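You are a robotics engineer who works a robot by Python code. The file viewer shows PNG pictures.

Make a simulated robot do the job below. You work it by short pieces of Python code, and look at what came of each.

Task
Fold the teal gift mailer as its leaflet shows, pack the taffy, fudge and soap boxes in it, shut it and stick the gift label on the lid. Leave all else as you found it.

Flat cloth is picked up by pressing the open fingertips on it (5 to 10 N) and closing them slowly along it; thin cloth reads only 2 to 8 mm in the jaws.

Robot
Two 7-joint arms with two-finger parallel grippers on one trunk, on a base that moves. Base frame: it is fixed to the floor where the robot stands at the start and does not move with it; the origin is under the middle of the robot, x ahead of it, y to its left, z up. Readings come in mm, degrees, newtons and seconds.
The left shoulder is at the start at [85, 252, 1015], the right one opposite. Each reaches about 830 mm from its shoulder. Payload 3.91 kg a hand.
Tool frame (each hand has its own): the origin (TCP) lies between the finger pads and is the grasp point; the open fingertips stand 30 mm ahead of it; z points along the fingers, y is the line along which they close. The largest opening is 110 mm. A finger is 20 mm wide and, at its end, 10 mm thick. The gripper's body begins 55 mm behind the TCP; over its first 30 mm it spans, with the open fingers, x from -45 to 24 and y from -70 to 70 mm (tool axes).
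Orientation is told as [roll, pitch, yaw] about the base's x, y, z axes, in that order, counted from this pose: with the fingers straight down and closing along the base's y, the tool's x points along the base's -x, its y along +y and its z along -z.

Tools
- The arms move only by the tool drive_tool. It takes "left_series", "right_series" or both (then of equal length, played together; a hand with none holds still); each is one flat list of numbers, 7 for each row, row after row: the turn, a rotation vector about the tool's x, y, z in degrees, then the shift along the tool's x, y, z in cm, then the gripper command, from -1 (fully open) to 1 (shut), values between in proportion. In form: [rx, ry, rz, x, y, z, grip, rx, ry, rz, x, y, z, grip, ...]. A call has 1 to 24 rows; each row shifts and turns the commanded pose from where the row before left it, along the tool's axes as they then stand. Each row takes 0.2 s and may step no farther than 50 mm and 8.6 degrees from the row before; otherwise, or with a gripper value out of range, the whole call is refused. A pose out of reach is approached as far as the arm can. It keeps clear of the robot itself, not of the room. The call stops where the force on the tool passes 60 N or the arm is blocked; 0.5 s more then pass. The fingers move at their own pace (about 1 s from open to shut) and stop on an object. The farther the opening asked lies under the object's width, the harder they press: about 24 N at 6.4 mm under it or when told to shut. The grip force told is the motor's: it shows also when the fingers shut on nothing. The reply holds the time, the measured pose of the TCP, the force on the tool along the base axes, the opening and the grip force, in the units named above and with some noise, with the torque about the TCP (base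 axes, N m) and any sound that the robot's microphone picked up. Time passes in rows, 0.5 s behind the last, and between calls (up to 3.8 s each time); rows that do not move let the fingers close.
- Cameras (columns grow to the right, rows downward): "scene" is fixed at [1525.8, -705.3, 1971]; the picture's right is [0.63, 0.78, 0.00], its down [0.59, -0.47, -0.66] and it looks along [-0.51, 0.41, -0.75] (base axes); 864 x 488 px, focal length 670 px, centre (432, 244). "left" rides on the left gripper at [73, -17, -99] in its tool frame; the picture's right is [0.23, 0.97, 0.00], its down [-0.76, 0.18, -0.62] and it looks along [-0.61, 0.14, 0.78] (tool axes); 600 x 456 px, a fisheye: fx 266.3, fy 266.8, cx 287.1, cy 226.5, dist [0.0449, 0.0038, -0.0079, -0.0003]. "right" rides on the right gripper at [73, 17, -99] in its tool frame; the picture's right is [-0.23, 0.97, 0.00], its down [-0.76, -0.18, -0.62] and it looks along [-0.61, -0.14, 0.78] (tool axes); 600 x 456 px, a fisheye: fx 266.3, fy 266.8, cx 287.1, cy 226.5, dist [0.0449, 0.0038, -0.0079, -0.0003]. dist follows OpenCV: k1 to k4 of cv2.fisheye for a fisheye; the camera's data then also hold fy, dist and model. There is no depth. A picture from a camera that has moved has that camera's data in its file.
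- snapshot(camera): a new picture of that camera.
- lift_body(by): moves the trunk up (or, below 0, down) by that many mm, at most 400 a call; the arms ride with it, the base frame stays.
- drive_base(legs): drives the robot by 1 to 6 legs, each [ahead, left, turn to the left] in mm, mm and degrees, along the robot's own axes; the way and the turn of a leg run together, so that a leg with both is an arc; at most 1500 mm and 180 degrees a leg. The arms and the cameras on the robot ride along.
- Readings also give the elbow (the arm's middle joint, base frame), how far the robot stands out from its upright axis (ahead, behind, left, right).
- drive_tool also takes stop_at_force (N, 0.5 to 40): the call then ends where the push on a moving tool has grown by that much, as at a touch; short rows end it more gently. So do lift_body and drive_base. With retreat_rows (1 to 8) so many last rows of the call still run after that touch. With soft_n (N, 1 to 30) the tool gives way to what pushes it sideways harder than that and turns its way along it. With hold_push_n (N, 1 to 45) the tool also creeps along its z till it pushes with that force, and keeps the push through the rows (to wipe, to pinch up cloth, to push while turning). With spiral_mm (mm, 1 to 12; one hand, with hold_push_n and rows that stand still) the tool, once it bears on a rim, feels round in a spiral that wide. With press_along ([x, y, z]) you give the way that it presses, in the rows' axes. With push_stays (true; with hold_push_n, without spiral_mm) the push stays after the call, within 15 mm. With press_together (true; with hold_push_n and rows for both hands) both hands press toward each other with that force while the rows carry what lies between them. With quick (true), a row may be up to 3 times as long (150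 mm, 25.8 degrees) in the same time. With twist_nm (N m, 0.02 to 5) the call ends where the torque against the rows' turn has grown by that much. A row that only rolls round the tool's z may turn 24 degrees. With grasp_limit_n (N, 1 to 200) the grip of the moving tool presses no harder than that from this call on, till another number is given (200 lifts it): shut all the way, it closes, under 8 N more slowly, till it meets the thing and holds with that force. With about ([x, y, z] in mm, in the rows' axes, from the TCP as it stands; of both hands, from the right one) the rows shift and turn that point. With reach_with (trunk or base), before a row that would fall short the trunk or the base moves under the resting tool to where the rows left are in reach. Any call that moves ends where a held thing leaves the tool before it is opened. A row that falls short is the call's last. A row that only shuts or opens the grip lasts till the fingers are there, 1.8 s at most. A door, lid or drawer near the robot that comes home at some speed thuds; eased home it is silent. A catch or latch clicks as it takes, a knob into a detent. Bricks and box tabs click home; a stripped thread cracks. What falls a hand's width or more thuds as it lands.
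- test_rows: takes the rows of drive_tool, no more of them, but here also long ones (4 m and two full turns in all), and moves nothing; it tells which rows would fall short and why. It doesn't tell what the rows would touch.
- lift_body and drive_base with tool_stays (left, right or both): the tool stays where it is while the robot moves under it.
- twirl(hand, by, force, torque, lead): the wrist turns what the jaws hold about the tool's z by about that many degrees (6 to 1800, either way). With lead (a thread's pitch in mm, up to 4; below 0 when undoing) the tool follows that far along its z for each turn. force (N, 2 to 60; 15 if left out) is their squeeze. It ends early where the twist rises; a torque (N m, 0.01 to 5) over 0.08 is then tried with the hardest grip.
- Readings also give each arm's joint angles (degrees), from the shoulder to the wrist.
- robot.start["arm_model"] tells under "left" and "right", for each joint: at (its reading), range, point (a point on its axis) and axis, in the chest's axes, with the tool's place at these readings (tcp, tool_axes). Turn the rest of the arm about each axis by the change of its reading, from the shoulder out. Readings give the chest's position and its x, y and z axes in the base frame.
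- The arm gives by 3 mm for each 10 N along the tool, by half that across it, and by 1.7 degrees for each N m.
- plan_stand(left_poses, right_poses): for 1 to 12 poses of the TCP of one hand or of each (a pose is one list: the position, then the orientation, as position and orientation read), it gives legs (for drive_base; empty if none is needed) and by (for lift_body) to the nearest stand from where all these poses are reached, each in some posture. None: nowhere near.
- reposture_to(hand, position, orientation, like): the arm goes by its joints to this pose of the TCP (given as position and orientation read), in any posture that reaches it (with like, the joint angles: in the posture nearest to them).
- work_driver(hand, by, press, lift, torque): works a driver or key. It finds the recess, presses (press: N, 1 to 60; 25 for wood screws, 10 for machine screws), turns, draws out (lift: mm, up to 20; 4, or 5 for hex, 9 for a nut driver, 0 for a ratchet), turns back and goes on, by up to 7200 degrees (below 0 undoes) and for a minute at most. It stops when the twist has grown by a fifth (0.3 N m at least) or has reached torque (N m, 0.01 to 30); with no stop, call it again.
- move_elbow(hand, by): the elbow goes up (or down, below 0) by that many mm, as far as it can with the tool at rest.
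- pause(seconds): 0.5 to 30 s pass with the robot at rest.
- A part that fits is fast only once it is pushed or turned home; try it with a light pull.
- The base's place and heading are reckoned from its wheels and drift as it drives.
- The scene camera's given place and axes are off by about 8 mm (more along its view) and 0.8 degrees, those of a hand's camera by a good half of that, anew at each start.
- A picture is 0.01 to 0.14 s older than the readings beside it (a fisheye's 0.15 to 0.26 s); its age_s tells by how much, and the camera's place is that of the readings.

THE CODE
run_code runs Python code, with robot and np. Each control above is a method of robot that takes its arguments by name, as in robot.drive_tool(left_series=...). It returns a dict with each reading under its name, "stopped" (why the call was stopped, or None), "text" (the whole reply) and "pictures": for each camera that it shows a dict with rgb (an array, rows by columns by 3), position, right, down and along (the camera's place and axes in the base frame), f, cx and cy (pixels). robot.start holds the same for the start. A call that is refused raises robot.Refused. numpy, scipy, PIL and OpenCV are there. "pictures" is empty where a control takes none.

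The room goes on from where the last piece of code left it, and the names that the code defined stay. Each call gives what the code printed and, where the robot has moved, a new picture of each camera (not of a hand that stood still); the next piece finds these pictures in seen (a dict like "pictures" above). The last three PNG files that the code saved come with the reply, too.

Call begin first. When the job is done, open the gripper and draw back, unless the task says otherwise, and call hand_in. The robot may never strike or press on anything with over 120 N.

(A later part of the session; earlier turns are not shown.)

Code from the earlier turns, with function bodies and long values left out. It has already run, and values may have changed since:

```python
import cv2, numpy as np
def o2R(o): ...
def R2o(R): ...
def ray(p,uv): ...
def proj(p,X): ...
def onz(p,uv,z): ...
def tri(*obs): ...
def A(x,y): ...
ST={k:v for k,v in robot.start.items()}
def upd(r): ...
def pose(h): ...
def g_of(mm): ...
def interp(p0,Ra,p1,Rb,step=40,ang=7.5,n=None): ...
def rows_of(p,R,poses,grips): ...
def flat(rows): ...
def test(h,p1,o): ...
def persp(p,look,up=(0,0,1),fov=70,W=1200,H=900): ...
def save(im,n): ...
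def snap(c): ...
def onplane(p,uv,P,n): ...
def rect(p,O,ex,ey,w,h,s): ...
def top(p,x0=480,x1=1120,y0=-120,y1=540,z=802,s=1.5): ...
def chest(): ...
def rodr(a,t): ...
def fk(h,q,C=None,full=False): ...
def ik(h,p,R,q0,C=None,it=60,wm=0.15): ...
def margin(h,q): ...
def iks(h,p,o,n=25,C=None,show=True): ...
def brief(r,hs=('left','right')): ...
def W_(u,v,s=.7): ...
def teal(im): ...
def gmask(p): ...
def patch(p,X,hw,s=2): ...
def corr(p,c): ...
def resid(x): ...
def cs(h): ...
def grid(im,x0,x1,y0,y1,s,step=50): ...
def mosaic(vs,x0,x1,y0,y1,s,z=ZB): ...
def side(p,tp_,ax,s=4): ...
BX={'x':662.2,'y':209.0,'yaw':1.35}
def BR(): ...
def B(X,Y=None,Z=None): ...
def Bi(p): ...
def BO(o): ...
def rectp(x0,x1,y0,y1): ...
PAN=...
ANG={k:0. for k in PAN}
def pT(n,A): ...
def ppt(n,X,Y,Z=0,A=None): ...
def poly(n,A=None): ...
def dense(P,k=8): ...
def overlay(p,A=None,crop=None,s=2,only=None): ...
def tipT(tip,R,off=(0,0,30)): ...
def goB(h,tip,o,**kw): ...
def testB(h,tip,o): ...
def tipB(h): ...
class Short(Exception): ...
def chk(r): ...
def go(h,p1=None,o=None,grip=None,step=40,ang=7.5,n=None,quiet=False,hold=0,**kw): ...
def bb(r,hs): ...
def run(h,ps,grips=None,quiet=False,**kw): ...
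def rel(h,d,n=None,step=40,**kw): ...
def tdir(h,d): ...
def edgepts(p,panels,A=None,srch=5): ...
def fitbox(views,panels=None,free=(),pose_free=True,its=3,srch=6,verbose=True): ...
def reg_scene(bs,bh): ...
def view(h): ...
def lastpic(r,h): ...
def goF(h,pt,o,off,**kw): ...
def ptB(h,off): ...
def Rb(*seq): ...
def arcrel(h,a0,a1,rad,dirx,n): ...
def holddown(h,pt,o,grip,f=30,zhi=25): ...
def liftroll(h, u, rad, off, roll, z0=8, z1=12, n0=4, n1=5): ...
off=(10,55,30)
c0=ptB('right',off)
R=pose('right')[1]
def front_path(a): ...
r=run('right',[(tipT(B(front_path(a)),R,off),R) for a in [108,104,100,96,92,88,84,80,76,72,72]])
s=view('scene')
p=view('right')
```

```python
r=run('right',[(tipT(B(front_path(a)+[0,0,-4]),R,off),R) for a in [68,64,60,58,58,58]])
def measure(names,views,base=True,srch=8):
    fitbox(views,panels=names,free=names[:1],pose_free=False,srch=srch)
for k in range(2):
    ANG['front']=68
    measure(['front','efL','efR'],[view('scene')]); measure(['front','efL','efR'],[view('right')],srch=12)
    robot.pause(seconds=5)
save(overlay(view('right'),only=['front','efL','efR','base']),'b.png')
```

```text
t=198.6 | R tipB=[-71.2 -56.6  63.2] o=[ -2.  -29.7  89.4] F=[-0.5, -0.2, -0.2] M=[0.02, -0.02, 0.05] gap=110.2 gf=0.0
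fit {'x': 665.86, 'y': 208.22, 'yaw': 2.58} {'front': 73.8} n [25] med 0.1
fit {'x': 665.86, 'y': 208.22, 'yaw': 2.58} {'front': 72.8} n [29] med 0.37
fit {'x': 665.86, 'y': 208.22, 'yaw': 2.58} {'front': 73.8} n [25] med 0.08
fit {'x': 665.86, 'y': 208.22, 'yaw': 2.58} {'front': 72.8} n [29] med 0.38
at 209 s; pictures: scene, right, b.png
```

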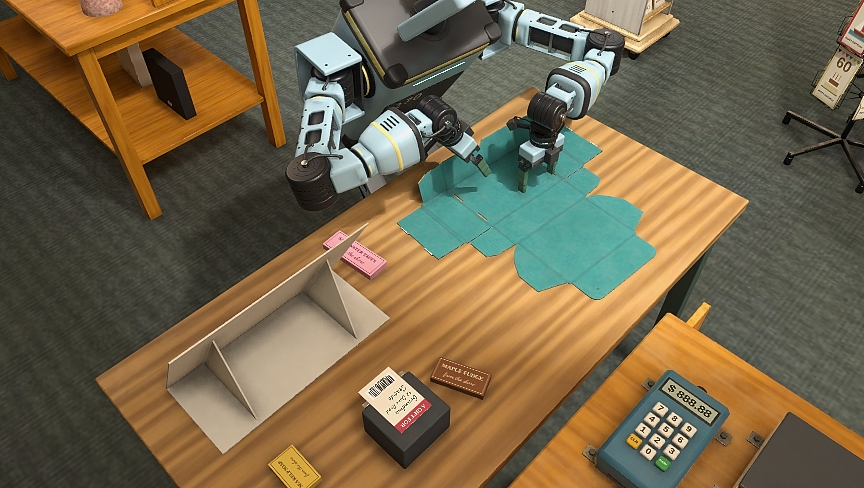

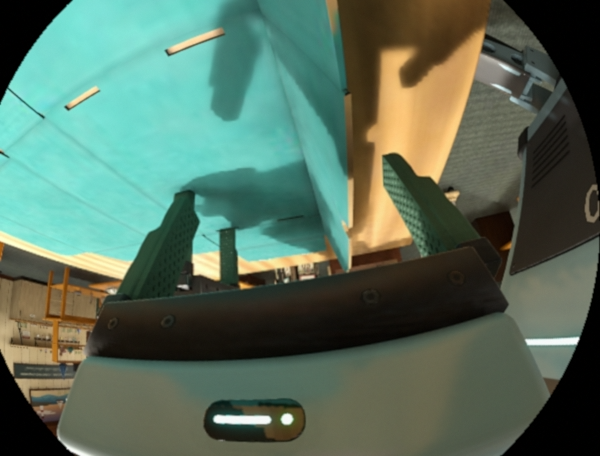

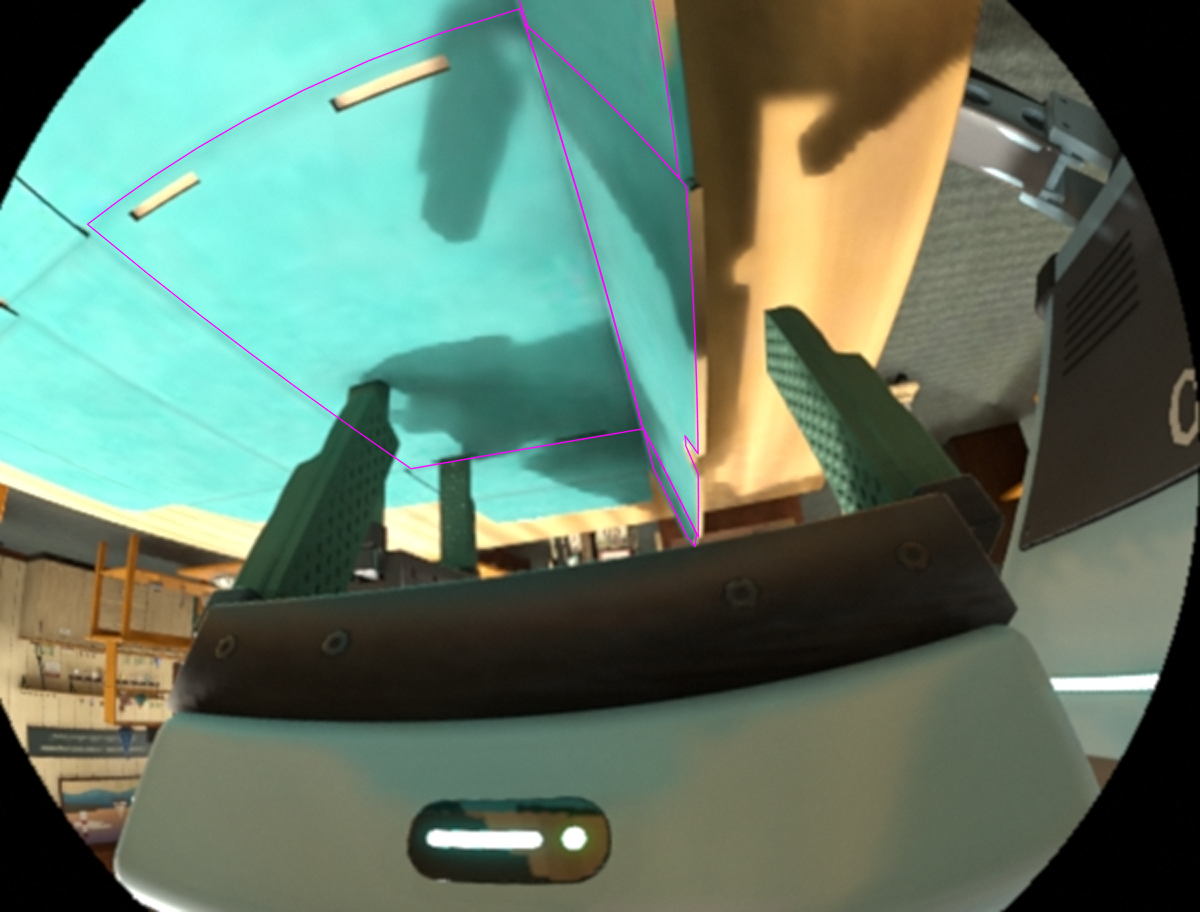

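```python
def overfront(amax):
    r=run('right',[(tipT(B(front_path(a)),R,off),R) for a in list(np.linspace(66,amax,16))+[amax]*3]); print(ptB('right',off),front_path(amax))
    r=run('right',[(tipT(B(front_path(a)),R,off),R) for a in list(np.linspace(amax-5,72,10))+[72]*2],quiet=True)
    s=view('scene'); fitbox([s],panels=[k for k in PAN if k not in('front','efL','efR')])
    ANG['front']=amax-40
    measure(['front','efL','efR'],[s]); measure(['front','efL','efR'],[view('right')],srch=12)
overfront(128)
save(overlay(view('right'),only=['front','efL','efR','base']),'b.png')
```

```text
t=212.5 | R tipB=[ 10.5 -54.2  61.1] o=[ -1.7 -30.1  89.4] F=[-2.9, 0.3, 4.0] M=[0.0, 0.3, 0.04] gap=110.2 gf=0.0
[-44.6 -61.5  54.6] [-43.7 -63.2  51.9]
fit {'x': 665.89, 'y': 208.19, 'yaw': 2.57} {} n [188] med 0.13
fit {'x': 665.89, 'y': 208.19, 'yaw': 2.57} {'front': 86.3} n [30] med 0.17
fit {'x': 665.89, 'y': 208.19, 'yaw': 2.57} {'front': 85.3} n [32] med 0.37
at 215 s; pictures: scene, right, b.png
```

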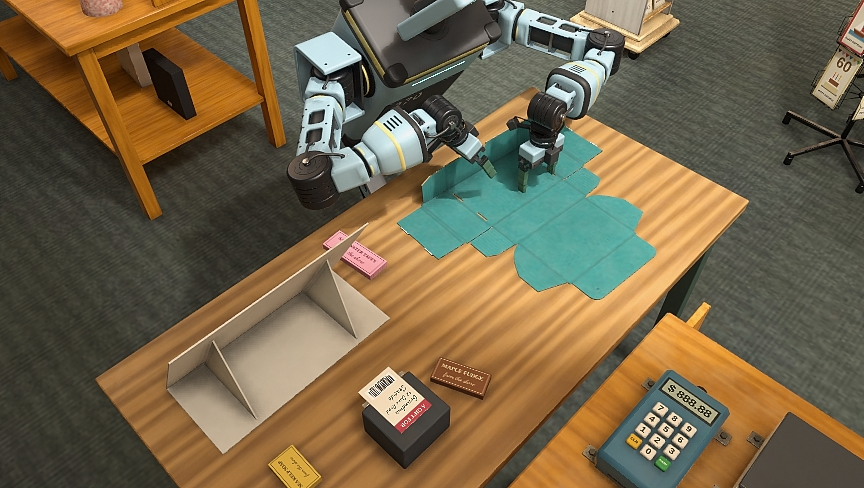

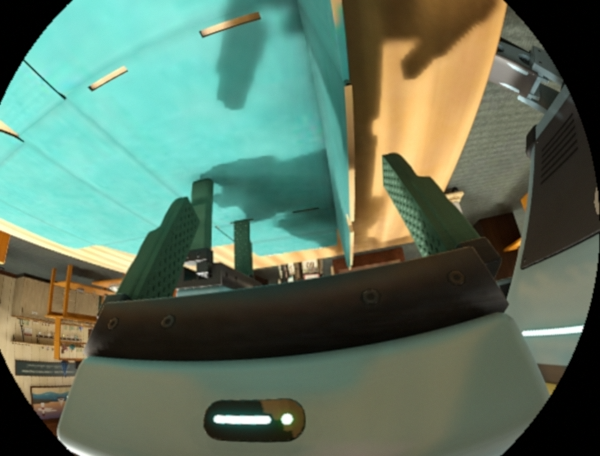

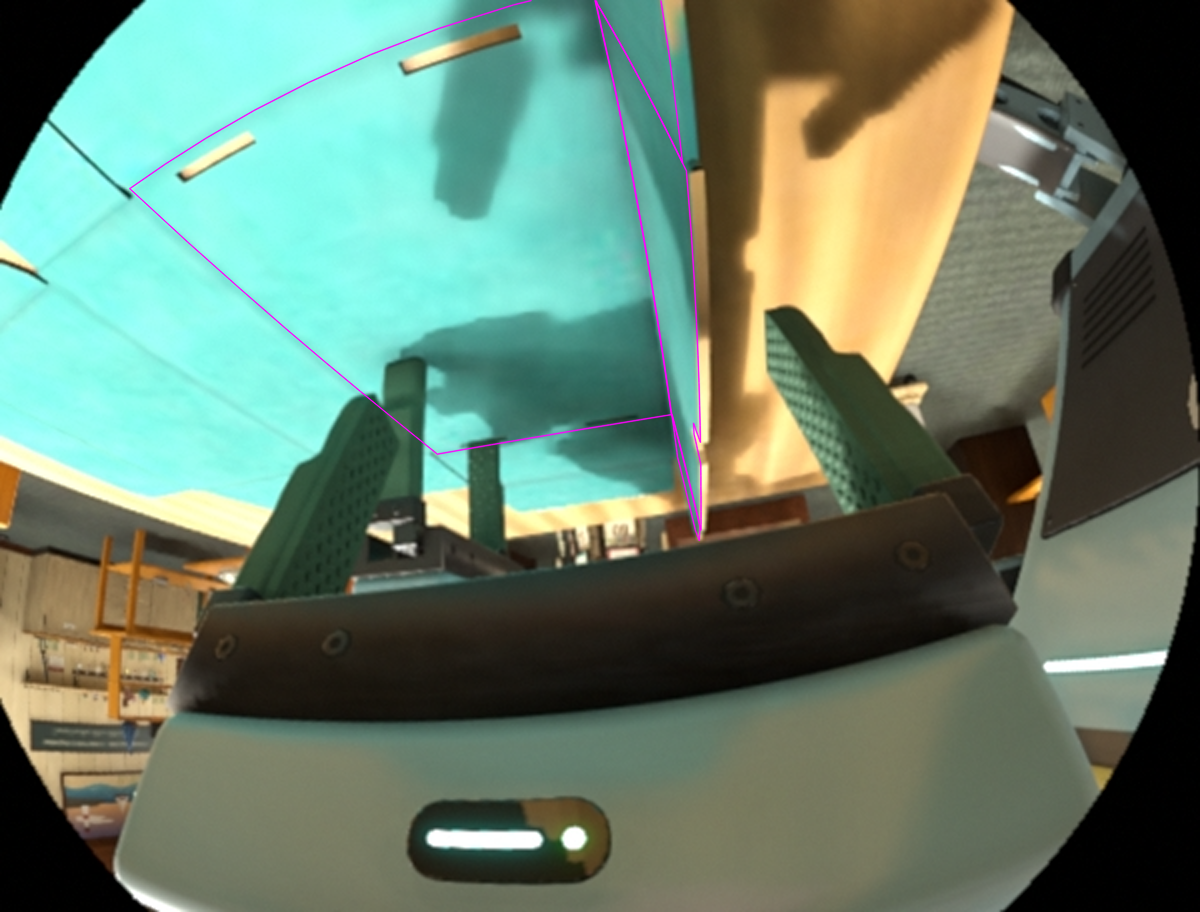

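```python
overfront(134)
save(overlay(view('right'),only=['front','efL','efR','base']),'b.png')
```

```text
t=219.1 | R tipB=[ 17.2 -56.   54.5] o=[ -1.6 -30.3  89.5] F=[-3.7, -1.0, 2.7] M=[-0.04, 0.25, 0.07] gap=110.2 gf=0.0
[-37.8 -63.4  48.1] [-38.6 -63.2  47.5]
fit {'x': 665.84, 'y': 208.2, 'yaw': 2.57} {} n [189] med 0.13
fit {'x': 665.84, 'y': 208.2, 'yaw': 2.57} {'front': 95.1} n [33] med 0.35
fit {'x': 665.84, 'y': 208.2, 'yaw': 2.57} {'front': 94.8} n [16] med 0.84
at 222 s; pictures: scene, b.png
```

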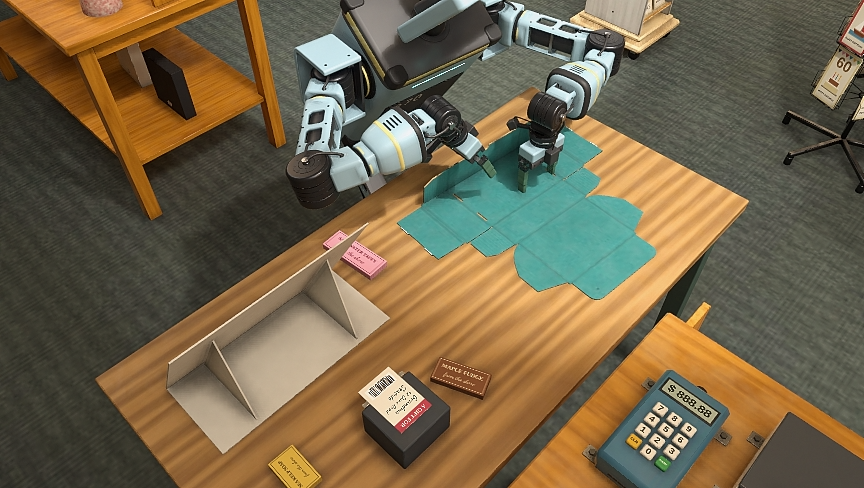

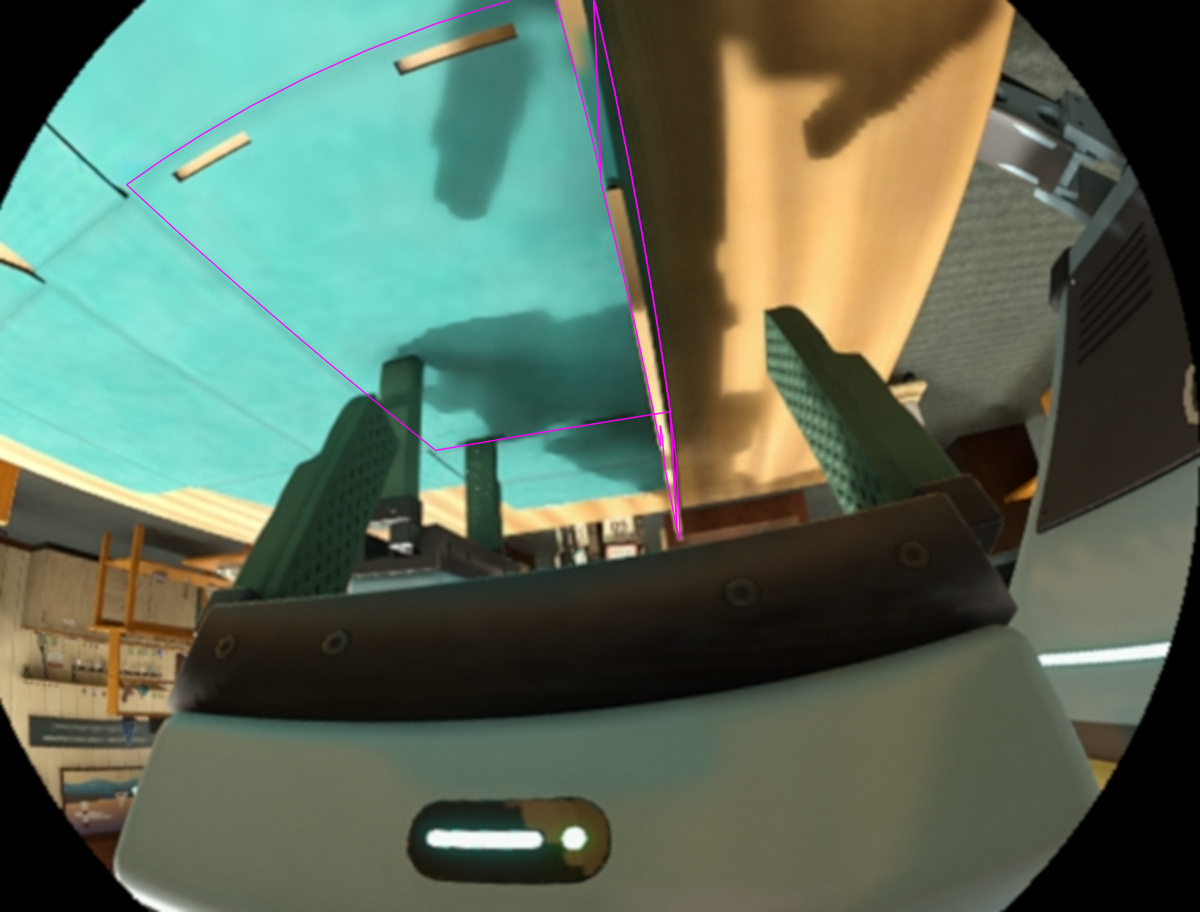

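```python
c=tipB('right'); Rr=Rb(('z',90),('x',30))
goB('right',[-88,-57,70],Rr,grip=60,step=10)
goB('right',[-106,-57,68],Rr,grip=14,step=3,hold=4)
goB('right',[-84,-57,70],Rr,grip=60,step=3,hold=3)
ANG['front']=90
s=view('scene');p=view('right')
measure(['front','efL','efR'],[s]); measure(['front','efL','efR'],[p],srch=12)
save(overlay(p,only=['front','efL','efR','base']),'b.png')
```

```text
t=223.0 | R tipB=[-88.4 -56.9  69.7] o=[ -0.  -30.1  90.1] F=[-0.9, 0.7, -0.2] M=[-0.01, 0.0, 0.01] gap=59.6 gf=0.1
t=225.1 | R tipB=[-105.8  -57.5   67.3] o=[  0.  -30.   90.2] F=[1.1, 0.6, 0.4] M=[0.0, -0.06, -0.01] gap=13.5 gf=0.2
t=227.6 | R tipB=[-84.  -56.9  72. ] o=[  0.2 -29.9  89.8] F=[-0.1, 0.0, 0.5] M=[0.01, 0.01, -0.01] gap=60.4 gf=0.1
fit {'x': 665.84, 'y': 208.2, 'yaw': 2.57} {'front': 83.9} n [34] med 0.16
fit {'x': 665.84, 'y': 208.2, 'yaw': 2.57} {'front': 83.4} n [31] med 0.62
at 228 s; pictures: scene, right, b.png
```

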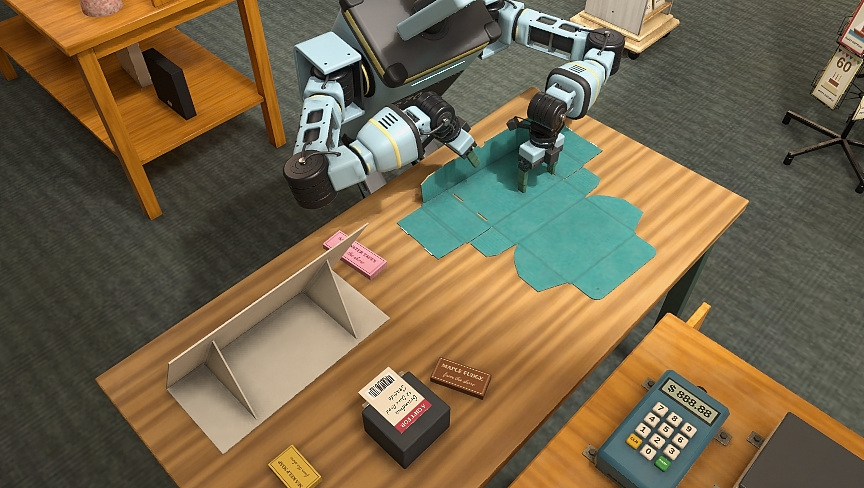

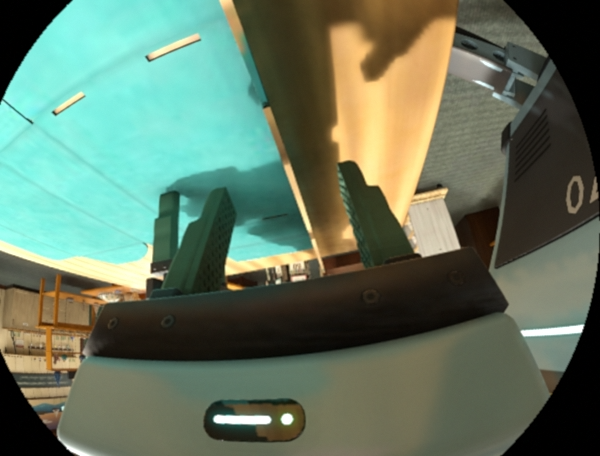

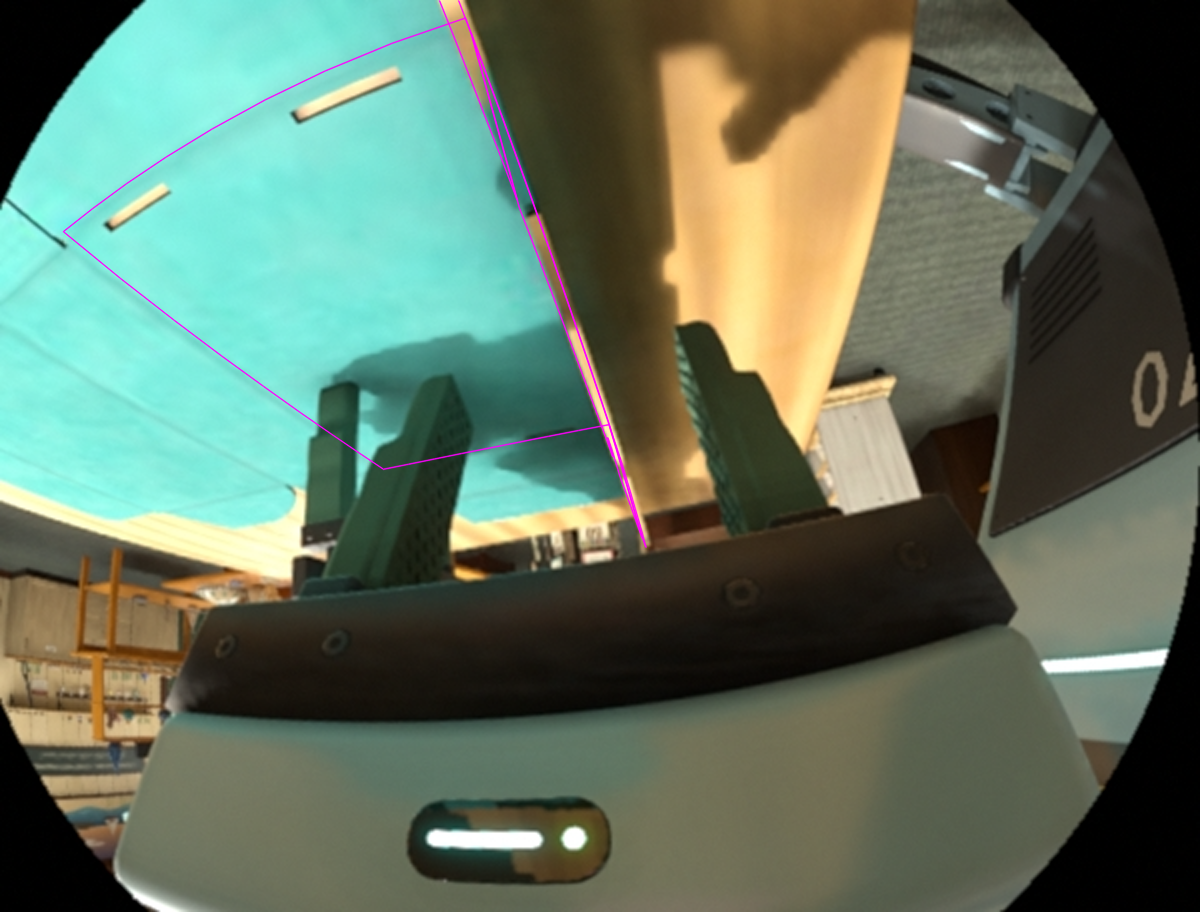

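```python
goB('right',[-81.5,-57,70],Rr,grip=4,step=3,hold=5)
go('right',grip=50,hold=4)
ANG['front']=90
s=view('scene');p=view('right')
measure(['front','efL','efR'],[s]); measure(['front','efL','efR'],[p],srch=12)
goB('right',[-75,-80,130],Rr)
rel('left',[0,0,25],step=10)
goB('left',[45,150,140],[0,0,0])
print(ST['left_joint angles'],ST['right_joint angles'])
```

```text
t=229.1 | R tipB=[-79.6 -57.4  69.3] o=[ -0.1 -29.8  89.9] F=[0.4, 0.1, 0.7] M=[-0.02, -0.03, 0.0] gap=3.6 gf=0.0
t=230.7 | R tipB=[-79.9 -57.2  68.9] o=[  0.  -30.3  89.9] F=[0.2, 0.1, -0.1] M=[0.0, -0.02, 0.0] gap=50.0 gf=0.1
fit {'x': 665.84, 'y': 208.2, 'yaw': 2.57} {'front': 91.0} n [37] med 0.15
fit {'x': 665.84, 'y': 208.2, 'yaw': 2.57} {'front': 90.9} n [18] med 0.75
t=231.7 | R tipB=[-76.9 -79.3 129.8] o=[  0.3 -29.8  89.7] F=[1.1, -0.8, -0.1] M=[-0.06, -0.03, -0.02] gap=50.0 gf=0.1
t=232.6 | L tipB=[44.6 69.3 10.8] o=[ 0.1  0.1 -0.8] F=[-0.3, 0.1, -0.1] M=[-0.02, -0.02, -0.02] gap=95.0 gf=0.0
t=234.0 | L tipB=[ 43.5 150.8 139.3] o=[-0.2 -0.1  0.2] F=[-0.9, -0.3, -0.2] M=[-0.02, -0.02, 0.02] gap=95.0 gf=0.0
[136.9, 36.7, -80.4, 105.4, 104.1, -103.2, 73.8] [126.9, 48.2, -70.9, 131.1, 109.0, -74.9, -7.1]
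at 234 s; pictures: scene, right, left
```

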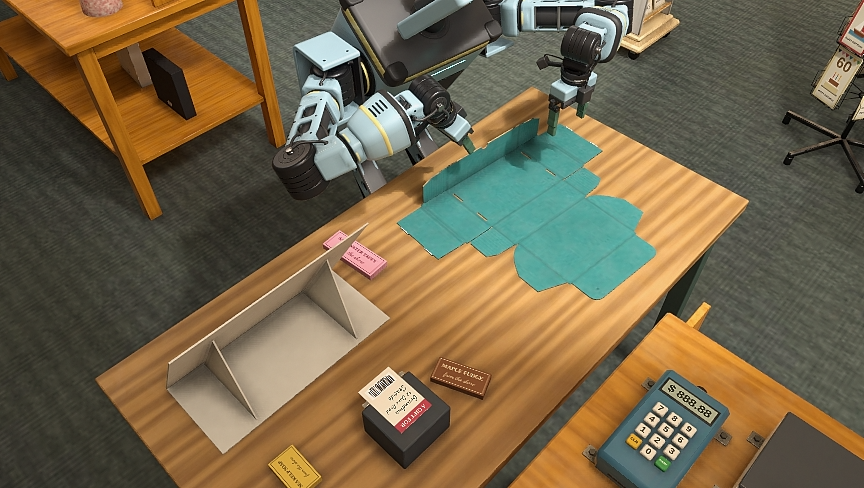

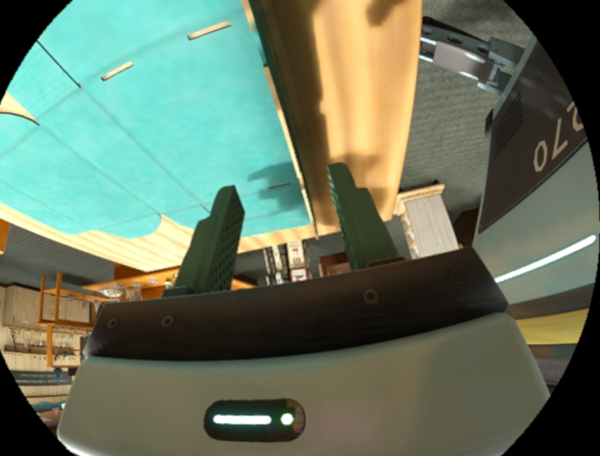

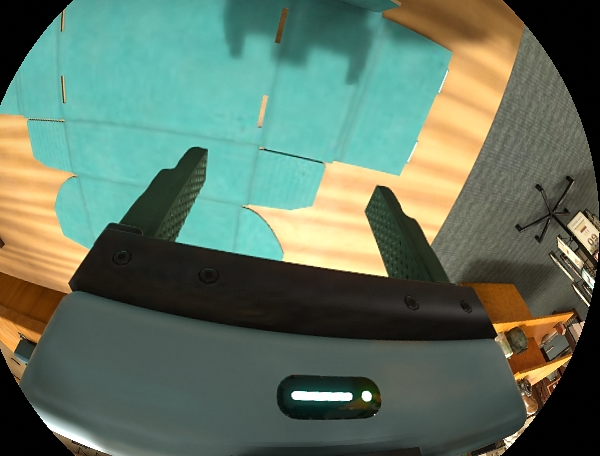

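```python
ANG['front']=90
def P6(tip,Rbox,off=(0,0,30)):
    R=BR()@Rbox; return [float(x) for x in np.r_[tipT(B(tip),R,off),R2o(R)]]
Rl=Rb(('z',-90),('y',2.7)); print(Rl.round(2))
Rl2=Rb(('z',-90),('y',2.7),('x',-30))
offl=(0,55,30)
lp=[P6([403,70,0],Rl,offl),P6([397,70,15],Rl2,offl),P6([300,70,220],Rl2,offl)]
print(robot.plan_stand(left_poses=lp,right_poses=[P6([-20,-40,3],Rb())])['text'])
print(robot.plan_stand(left_poses=lp+[P6([70,70,300],Rl2,offl)],right_poses=[P6([-20,-40,3],Rb())])['text'])
r=upd(robot.lift_body(by=60)); print(r['chest position'],r['chest axes'],r['left_position'])
r=upd(robot.lift_body(by=-60)); print(r['chest position'],r['chest axes'],r['left_position'])
```

```text
[[-0.   1.  -0.1]
 [ 1.   0.   0. ]
 [ 0.  -0.1 -1. ]]
legs: [[150.0, -75.0, 0.0], [0.0, 0.0, -15.0]]
by: 100.0
legs: [[150.0, -75.0, 0.0], [0.0, 0.0, -15.0]]
by: 100.0
[276.5, 203.6, 1085.8] [[0.8529, 0.0029, -0.522], [-0.0034, 1.0, 0.0], [0.522, 0.0017, 0.8529]] [702.4, 359.7, 1029.9]
[285.5, 203.8, 1028.1] [[0.8209, 0.0028, -0.5711], [-0.0034, 1.0, 0.0], [0.5711, 0.0019, 0.8209]] [702.4, 359.5, 970.1]
at 237 s; pictures: scene
```

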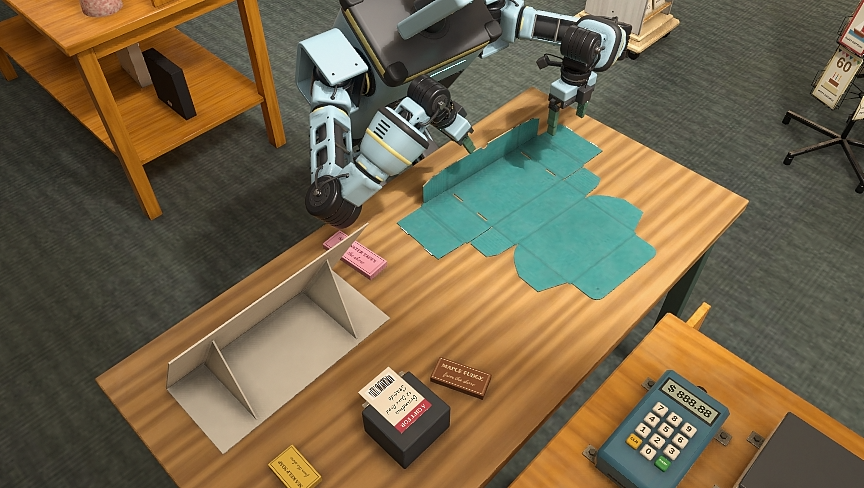

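```python
print(ST['right_elbow'],ST['left_elbow'],ST['right_joint angles'])
r=upd(robot.move_elbow(hand='right',by=120)); print(r['right_elbow'],r['right_joint angles'])
r=go('right',[700,20,1000],[0,-20,120],hold=2); print(r['right_elbow'])
p=view('right'); s=view('scene'); PT=(p,s)
save(cv2.resize(p['rgb'],None,fx=2,fy=2,interpolation=cv2.INTER_CUBIC),'a.png')
save(cv2.resize(s['rgb'][0:200,280:560],None,fx=4,fy=4,interpolation=cv2.INTER_CUBIC),'b.png')
```

```text
[570.4, -228.3, 934.1] [593.3, 618.1, 1026.2] [103.0, 36.3, -42.8, 131.0, 100.1, -96.9, -1.5]
[547.8, -275.7, 1046.3] [129.8, 48.7, -73.7, 131.0, 110.0, -73.1, -7.8]
t=239.9 | R tipB=[  17.6 -181.2  171.8] o=[  0.  -19.9 117.2] F=[-0.2, -0.3, 0.1] M=[0.0, -0.01, 0.04] gap=50.0 gf=0.1
[556.1, -262.0, 1058.1]
at 240 s; pictures: scene, right, a.png, b.png
```

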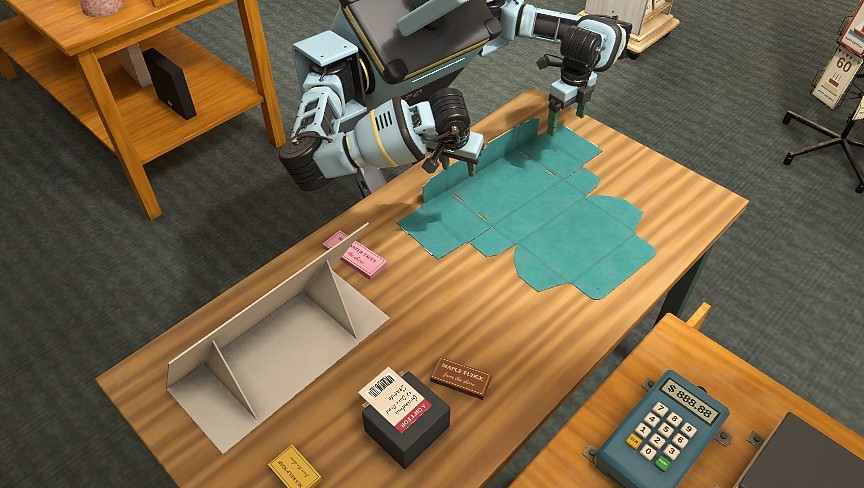

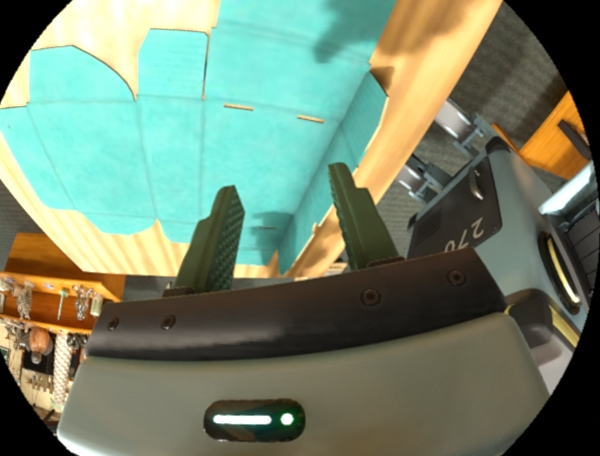

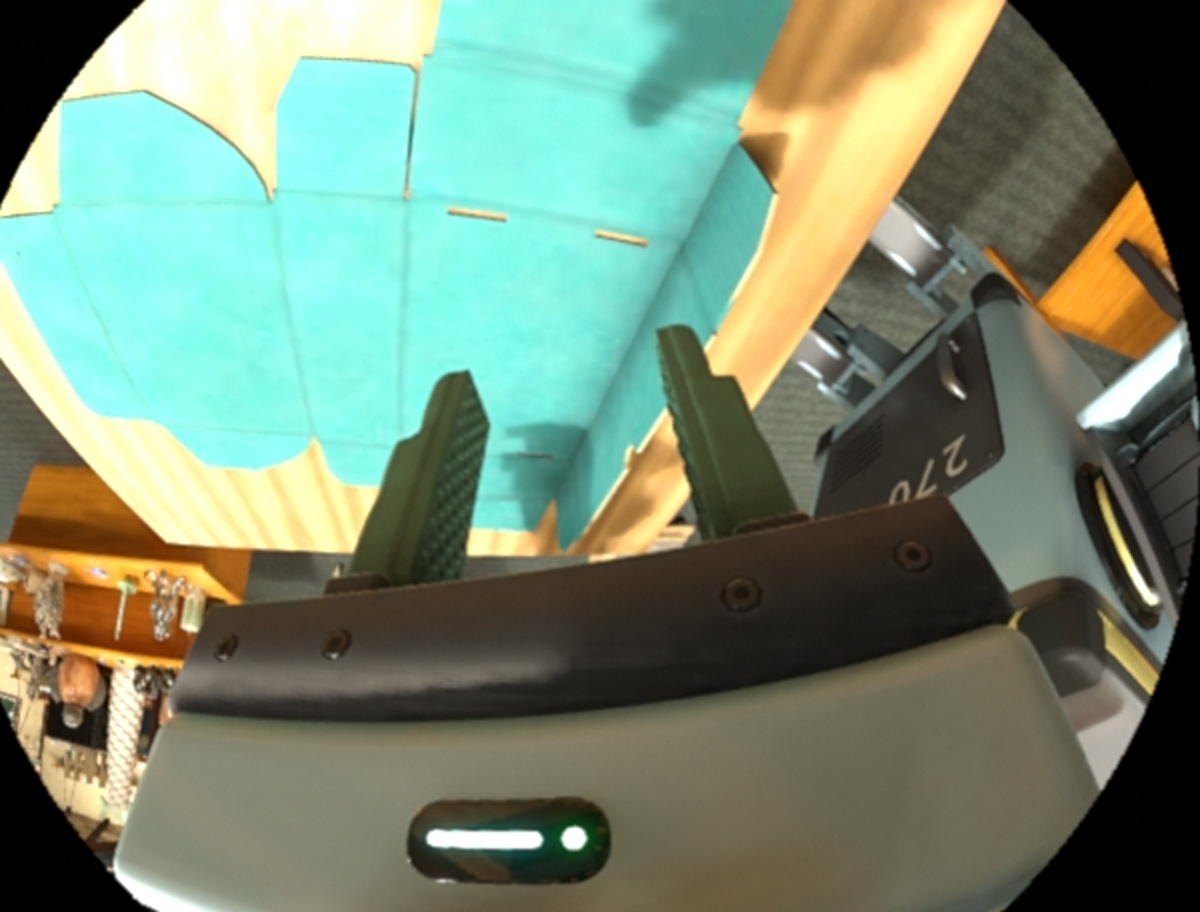

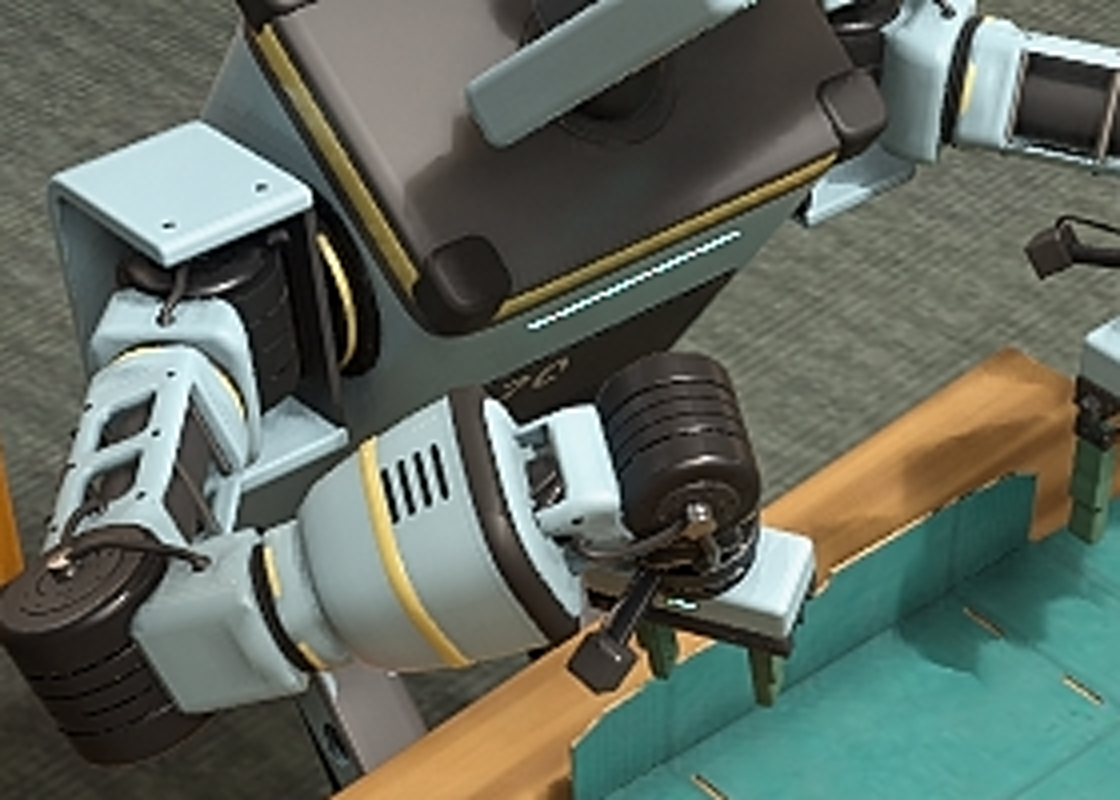

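```python
print('top front right corner',tri((s,(280+465/4,300/4)),(p,(1050/2,630/2))))
print('270',tri((s,(280+500/4,388/4)),(p,(955/2,455/2))))
# lower front corner from symmetry y
for uv in [(985/2,285/2),(822/2,440/2),(870/2,390/2)]:
    o,d=ray(p,uv); print([ (o+d*(y-o[1])/d[1]).round(0) for y in (204-130,204-100,204+100,204+130)])
cp,cR=chest()
for dx,dy in [(100,0),(120,-60),(130,-80),(150,-75)]:
    C=(cp+[dx,dy,0],cR); print(dx,dy)
    q=np.array(ST['left_joint angles'])
    for P in lp+[P6([70,70,300],Rl2,offl)]:
        q,e,a=ik('left',np.array(P[:3]),o2R(P[3:]),q,C); print('  L',q.round(0),round(e),round(a))
    for Rr_ in (Rb(),Rb(('z',90)),Rb(('z',90),('x',25))):
        P=P6([-10,-60,3],Rr_); q,e,a=ik('right',np.array(P[:3]),o2R(P[3:]),ST['right_joint angles'],C); print('  R',q.round(0),round(e),round(a),fk('right',q,C,True)[2][3].round(0))
```

```text
top front right corner (array([ 419. ,   57.2, 1058.4]), [1.4, 1.4])
270 (array([332.6, 128.4, 905. ]), [14.3, 14.3])
[array([ 84.,  74., 637.]), array([-42., 104., 554.]), array([-881.,  304.,   -5.]), array([-1007.,   334.,   -89.])]
[array([542.,  74., 941.]), array([505., 104., 916.]), array([258., 304., 751.]), array([221., 334., 726.])]
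[array([480.,  74., 896.]), array([431., 104., 863.]), array([105., 304., 640.]), array([ 56., 334., 607.])]
100 0
  L [123.  -6. -78.  18.  79. -94. -63.] 0 0
  L [114.  15. -66.  46.  95. -85. -60.] 0 0
  L [132.  27. -67.  73. 110. -94. -35.] 0 0
  L [137.  36. -52. 115. 124. -94.   5.] 0 0
  R [129.  24. -94. 131.  92. -86. 104.] 0 0 [ 718. -154. 1044.]
  R [128.  24. -94. 131.  91. -86.  14.] 0 0 [ 718. -154. 1043.]
  R [111.  43. -81. 139.  82. -72.   3.] 0 0 [ 661. -252.  967.]
120 -60
  L [123.  13. -86.  48.  88. -94. -53.] 0 0
  L [113.  27. -69.  58. 100. -85. -60.] 0 0
  L [132.  36. -67.  80. 113. -96. -37.] 0 0
  L [136.  47. -48. 119. 130. -97.   1.] 0 0
  R [129.  12. -94. 125.  92. -85. 111.] 0 0 [ 753. -145. 1049.]
  R [129.  12. -94. 125.  92. -85.  21.] 0 0 [ 753. -145. 1048.]
  R [114.  30. -85. 137.  78. -73.  15.] 0 0 [ 721. -246.  969.]
130 -80
  L [123.  18. -87.  55.  89. -94. -51.] 0 0
  L [113.  31. -69.  62. 101. -85. -60.] 0 0
  L [132.  40. -67.  83. 115. -96. -37.] 0 0
  L [136.  50. -46. 121. 133. -98.   0.] 0 0
  R [130.   8. -94. 123.  93. -85. 113.] 0 0 [ 764. -141. 1051.]
  R [129.   8. -94. 123.  92. -85.  23.] 0 0 [ 765. -141. 1049.]
  R [115.  25. -86. 136.  76. -73.  19.] 0 0 [ 742. -242.  971.]
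150 -75
  L [123.  21. -88.  63.  90. -93. -46.] 0 0
  L [112.  34. -70.  69. 102. -83. -55.] 0 0
  L [131.  42. -66.  89. 115. -95. -33.] 0 0
  L [136.  50. -44. 123. 134. -97.   4.] 0 0
  R [130.   7. -94. 127.  92. -84. 117.] 0 0 [ 784. -132. 1053.]
  R [130.   7. -94. 127.  92. -85.  27.] 0 0 [ 785. -133. 1051.]
  R [115.  25. -87. 140.  74. -73.  23.] 0 0 [ 762. -236.  972.]
at 240 s; pictures: none, as the robot has not moved
```

```python
go('right',[660,120,990],[0,0,10],grip=100)
go('left',[740,430,1000],[0,-10,-20],grip=110)
r=upd(robot.drive_base(legs=[[120,-50,0]])); brief(r); print(r['robot x, y, heading'],r['right_elbow'])
def register(hands=('left','right'),panels=None):
    robot.pause(seconds=.6)
    fitbox([view('scene')],panels=panels); bs=dict(BX)
    vs=[view(h) for h in hands]
    for v in vs: fitbox([v],panels=panels,srch=10); BX.update(bs)
    fitbox(vs,panels=panels,srch=10); bh=dict(BX); return bs,bh
bs,bh=register()
```

```text
t=243.4 | R tipB=[ -9.4 -86.3 162. ] o=[-0.3 -0.1  7.5] F=[0.3, -0.4, -0.8] M=[-0.01, -0.02, -0.01] gap=100.2 gf=0.0
t=244.7 | L tipB=[ 88.5 216.1 170.7] o=[ -0.  -10.3 -23. ] F=[0.7, -0.7, 0.3] M=[0.0, 0.0, 0.02] gap=110.1 gf=0.1
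t=246.3 | L p=[858.1, 379.5, 998.3] o=[0.2, -10.2, -20.5] F=[-0.2, -0.5, -0.2] M=[-0.01, 0.01, -0.03] gap=110.1 gf=0.0 | R p=[780.7, 71.4, 989.4] o=[-0.2, -0.1, 10.0] F=[1.2, 0.9, -0.4] M=[-0.01, 0.0, 0.0] gap=100.2 gf=0.1
[334.7, 154.7, -0.2] [704.5, -224.9, 1149.6]
fit {'x': 666.07, 'y': 208.24, 'yaw': 2.51} {} n [238] med 0.37
fit {'x': 662.6, 'y': 207.94, 'yaw': 2.51} {} n [115] med 0.13
fit {'x': 664.9, 'y': 208.1, 'yaw': 2.58} {} n [60] med 0.35
fit {'x': 663.25, 'y': 207.46, 'yaw': 2.68} {} n [115, 55] med 0.47
at 247 s; pictures: scene, right, left
```

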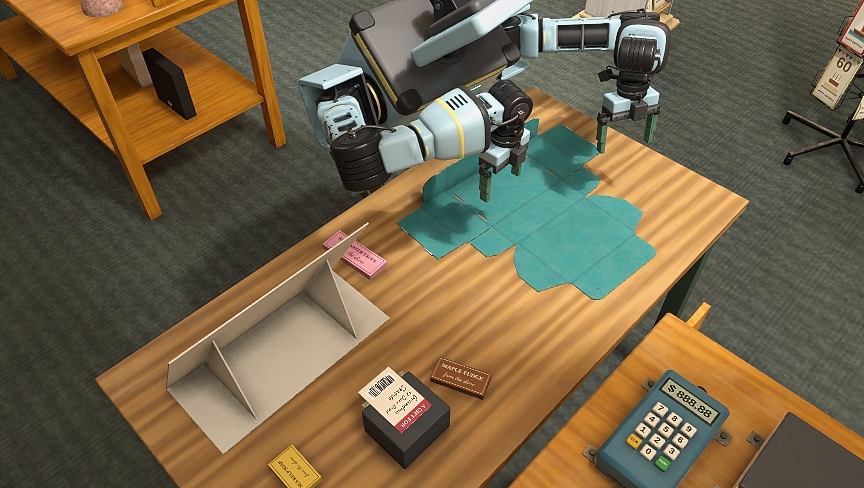

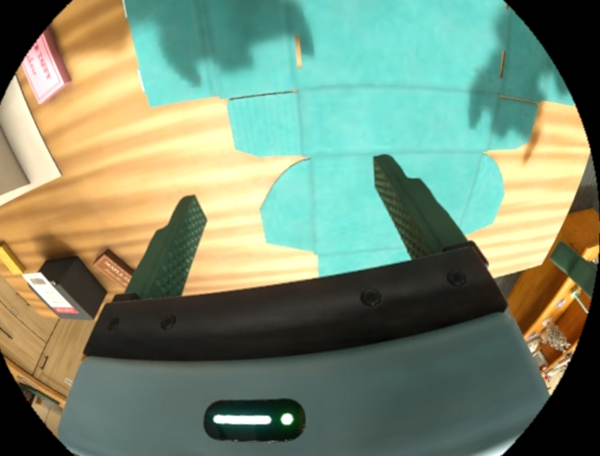

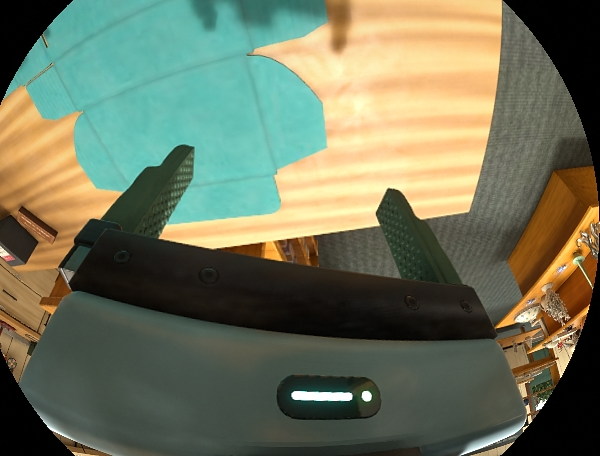

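```python
FLAT=[k for k in PAN if k not in('front','efL','efR')]
reg_scene({'x':665.84,'y':208.2,'yaw':2.57},{'x':663.7,'y':208.0,'yaw':2.55})
fitbox([view('scene')],panels=FLAT)
goB('right',[-15,-30,110],[0,0,0],grip=100)
r=holddown('right',[-15,-30],[0,0,0],100,f=25,zhi=40); print(r['right_elbow'])
Rl=Rb(('z',-90),('y',2.7)); offl=(0,55,30)
goF('left',[380,70,90],Rl,offl,grip=110)
goF('left',[405,60,8],Rl,offl,step=15)
r=rel('left',[0,0,-12],step=1,stop_at_force=4); print(ptB('left',offl),r['left_joint angles'])
r=rel('left',[0,0,0],n=18,hold_push_n=4,press_along=tdir('left',[-1,0,0])); print(ptB('left',offl))
```

```text
fit {'x': 663.79, 'y': 208.06, 'yaw': 2.5} {} n [203] med 0.13
t=248.2 | L p=[858.0, 379.1, 998.7] o=[0.2, -10.3, -20.5] F=[-0.8, 0.2, 0.8] M=[-0.03, -0.02, 0.0] gap=110.1 gf=0.0 | R p=[668.3, 161.7, 947.5] o=[-0.4, -0.3, 3.7] F=[0.8, -0.7, -0.3] M=[0.04, -0.01, -0.02] gap=100.2 gf=0.0
   >> right hand out of reach, approached as far as the arm can: row 5 (row 5: the arm would meet the robot's body; short by 26.0 mm and 1.0 degrees)
Traceback (most recent call last):
  File "code25", line 45, in goB
    R=BO(o) if np.ndim(o)==1 else BR()@o; return go(h,tipT(B(tip),R),R,**kw)
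                                                 ~~^^^^^^^^^^^^^^^^^^^^^^^^^
  File "code27", line 12, in go
    return run(h,ps,GR[h],quiet,**kw)
  File "code27", line 25, in run
    r=upd(robot.drive_tool(**{h+'_series':flat(rows[i:i+24])},**kw)); chk(r)
                                                                      ~~~^^^
  File "code27", line 5, in chk
    brief(r); raise Short('fell short')
              ^^^^^^^^^^^^^^^^^^^^^^^^^
Short: fell short
at 248 s; pictures: scene, right
```

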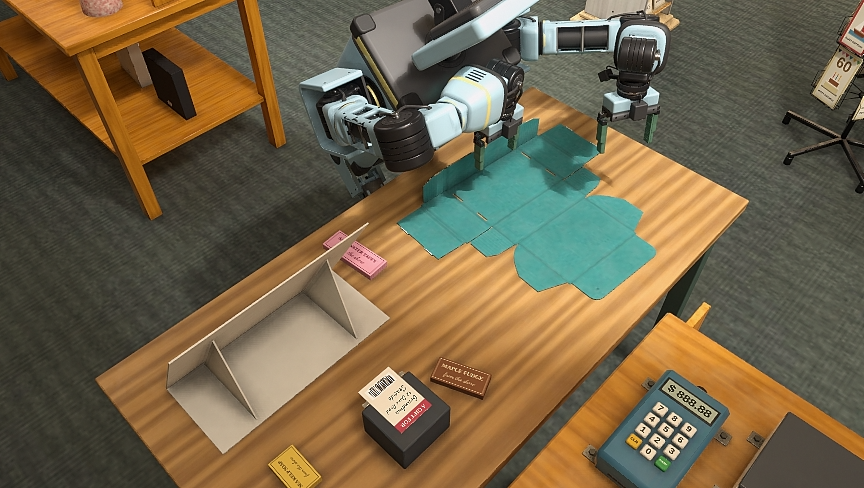

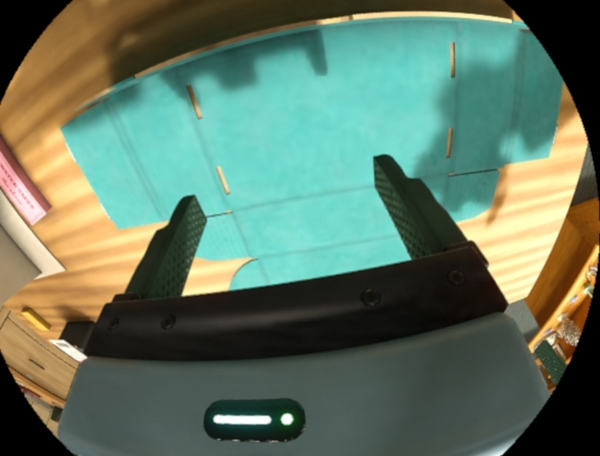

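```python
goB('right',[15,-40,40],[0,0,0],grip=100)
print(testB('right',[-12,-35,10],[0,0,0]))
r=holddown('right',[-12,-35],[0,0,0],100,f=25,zhi=20); print(r['right_elbow'])
Rl=Rb(('z',-90),('y',2.7)); offl=(0,55,30)
goF('left',[380,70,90],Rl,offl,grip=110)
goF('left',[405,60,8],Rl,offl,step=15)
r=rel('left',[0,0,-12],step=1,stop_at_force=4); print(ptB('left',offl),r['left_joint angles'])
r=rel('left',[0,0,0],n=18,hold_push_n=4,press_along=tdir('left',[-1,0,0])); print(ptB('left',offl))
```

```text
t=249.1 | R tipB=[ 16.5 -41.   41.1] o=[ 0.3  0.  -0.2] F=[0.4, 0.1, 0.2] M=[0.01, 0.02, -0.01] gap=100.2 gf=0.1
every row is in reach
t=254.4 | R tipB=[-10.2 -34.7   2.7] o=[ 0.1 -0.3  0.1] F=[1.1, -2.8, 25.5] M=[-0.16, 0.08, 0.01] gap=100.2 gf=0.1
[744.6, -110.8, 1100.0]
t=257.8 | L tipB=[325.6  70.6  92.4] o=[ -2.6  -0.3 -89.9] F=[0.4, -0.4, 0.3] M=[-0.01, 0.03, 0.01] gap=110.1 gf=0.0
t=259.5 | L tipB=[350.5  59.9  10.3] o=[ -2.8   0.4 -89.9] F=[-0.4, -0.5, -0.5] M=[-0.01, 0.0, -0.04] gap=110.1 gf=0.1
t=262.3 | L tipB=[350.7  60.9   2.8] o=[ -2.5   0.2 -90. ] F=[0.5, -0.5, 0.7] M=[-0.03, -0.05, -0.02] gap=110.1 gf=0.0
   >> stopped in row 11 (left hand): touch
[405.6  60.9   0.4] [121.6, 9.8, -81.0, 45.3, 83.2, -95.9, -52.5]
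t=266.1 | L tipB=[340.1  59.5   2.7] o=[ -2.2   0.2 -90. ] F=[2.7, 0.1, 0.4] M=[0.01, -0.2, -0.03] gap=110.1 gf=0.1
[395.   59.5   0.6]
at 266 s; pictures: scene, right, left
```

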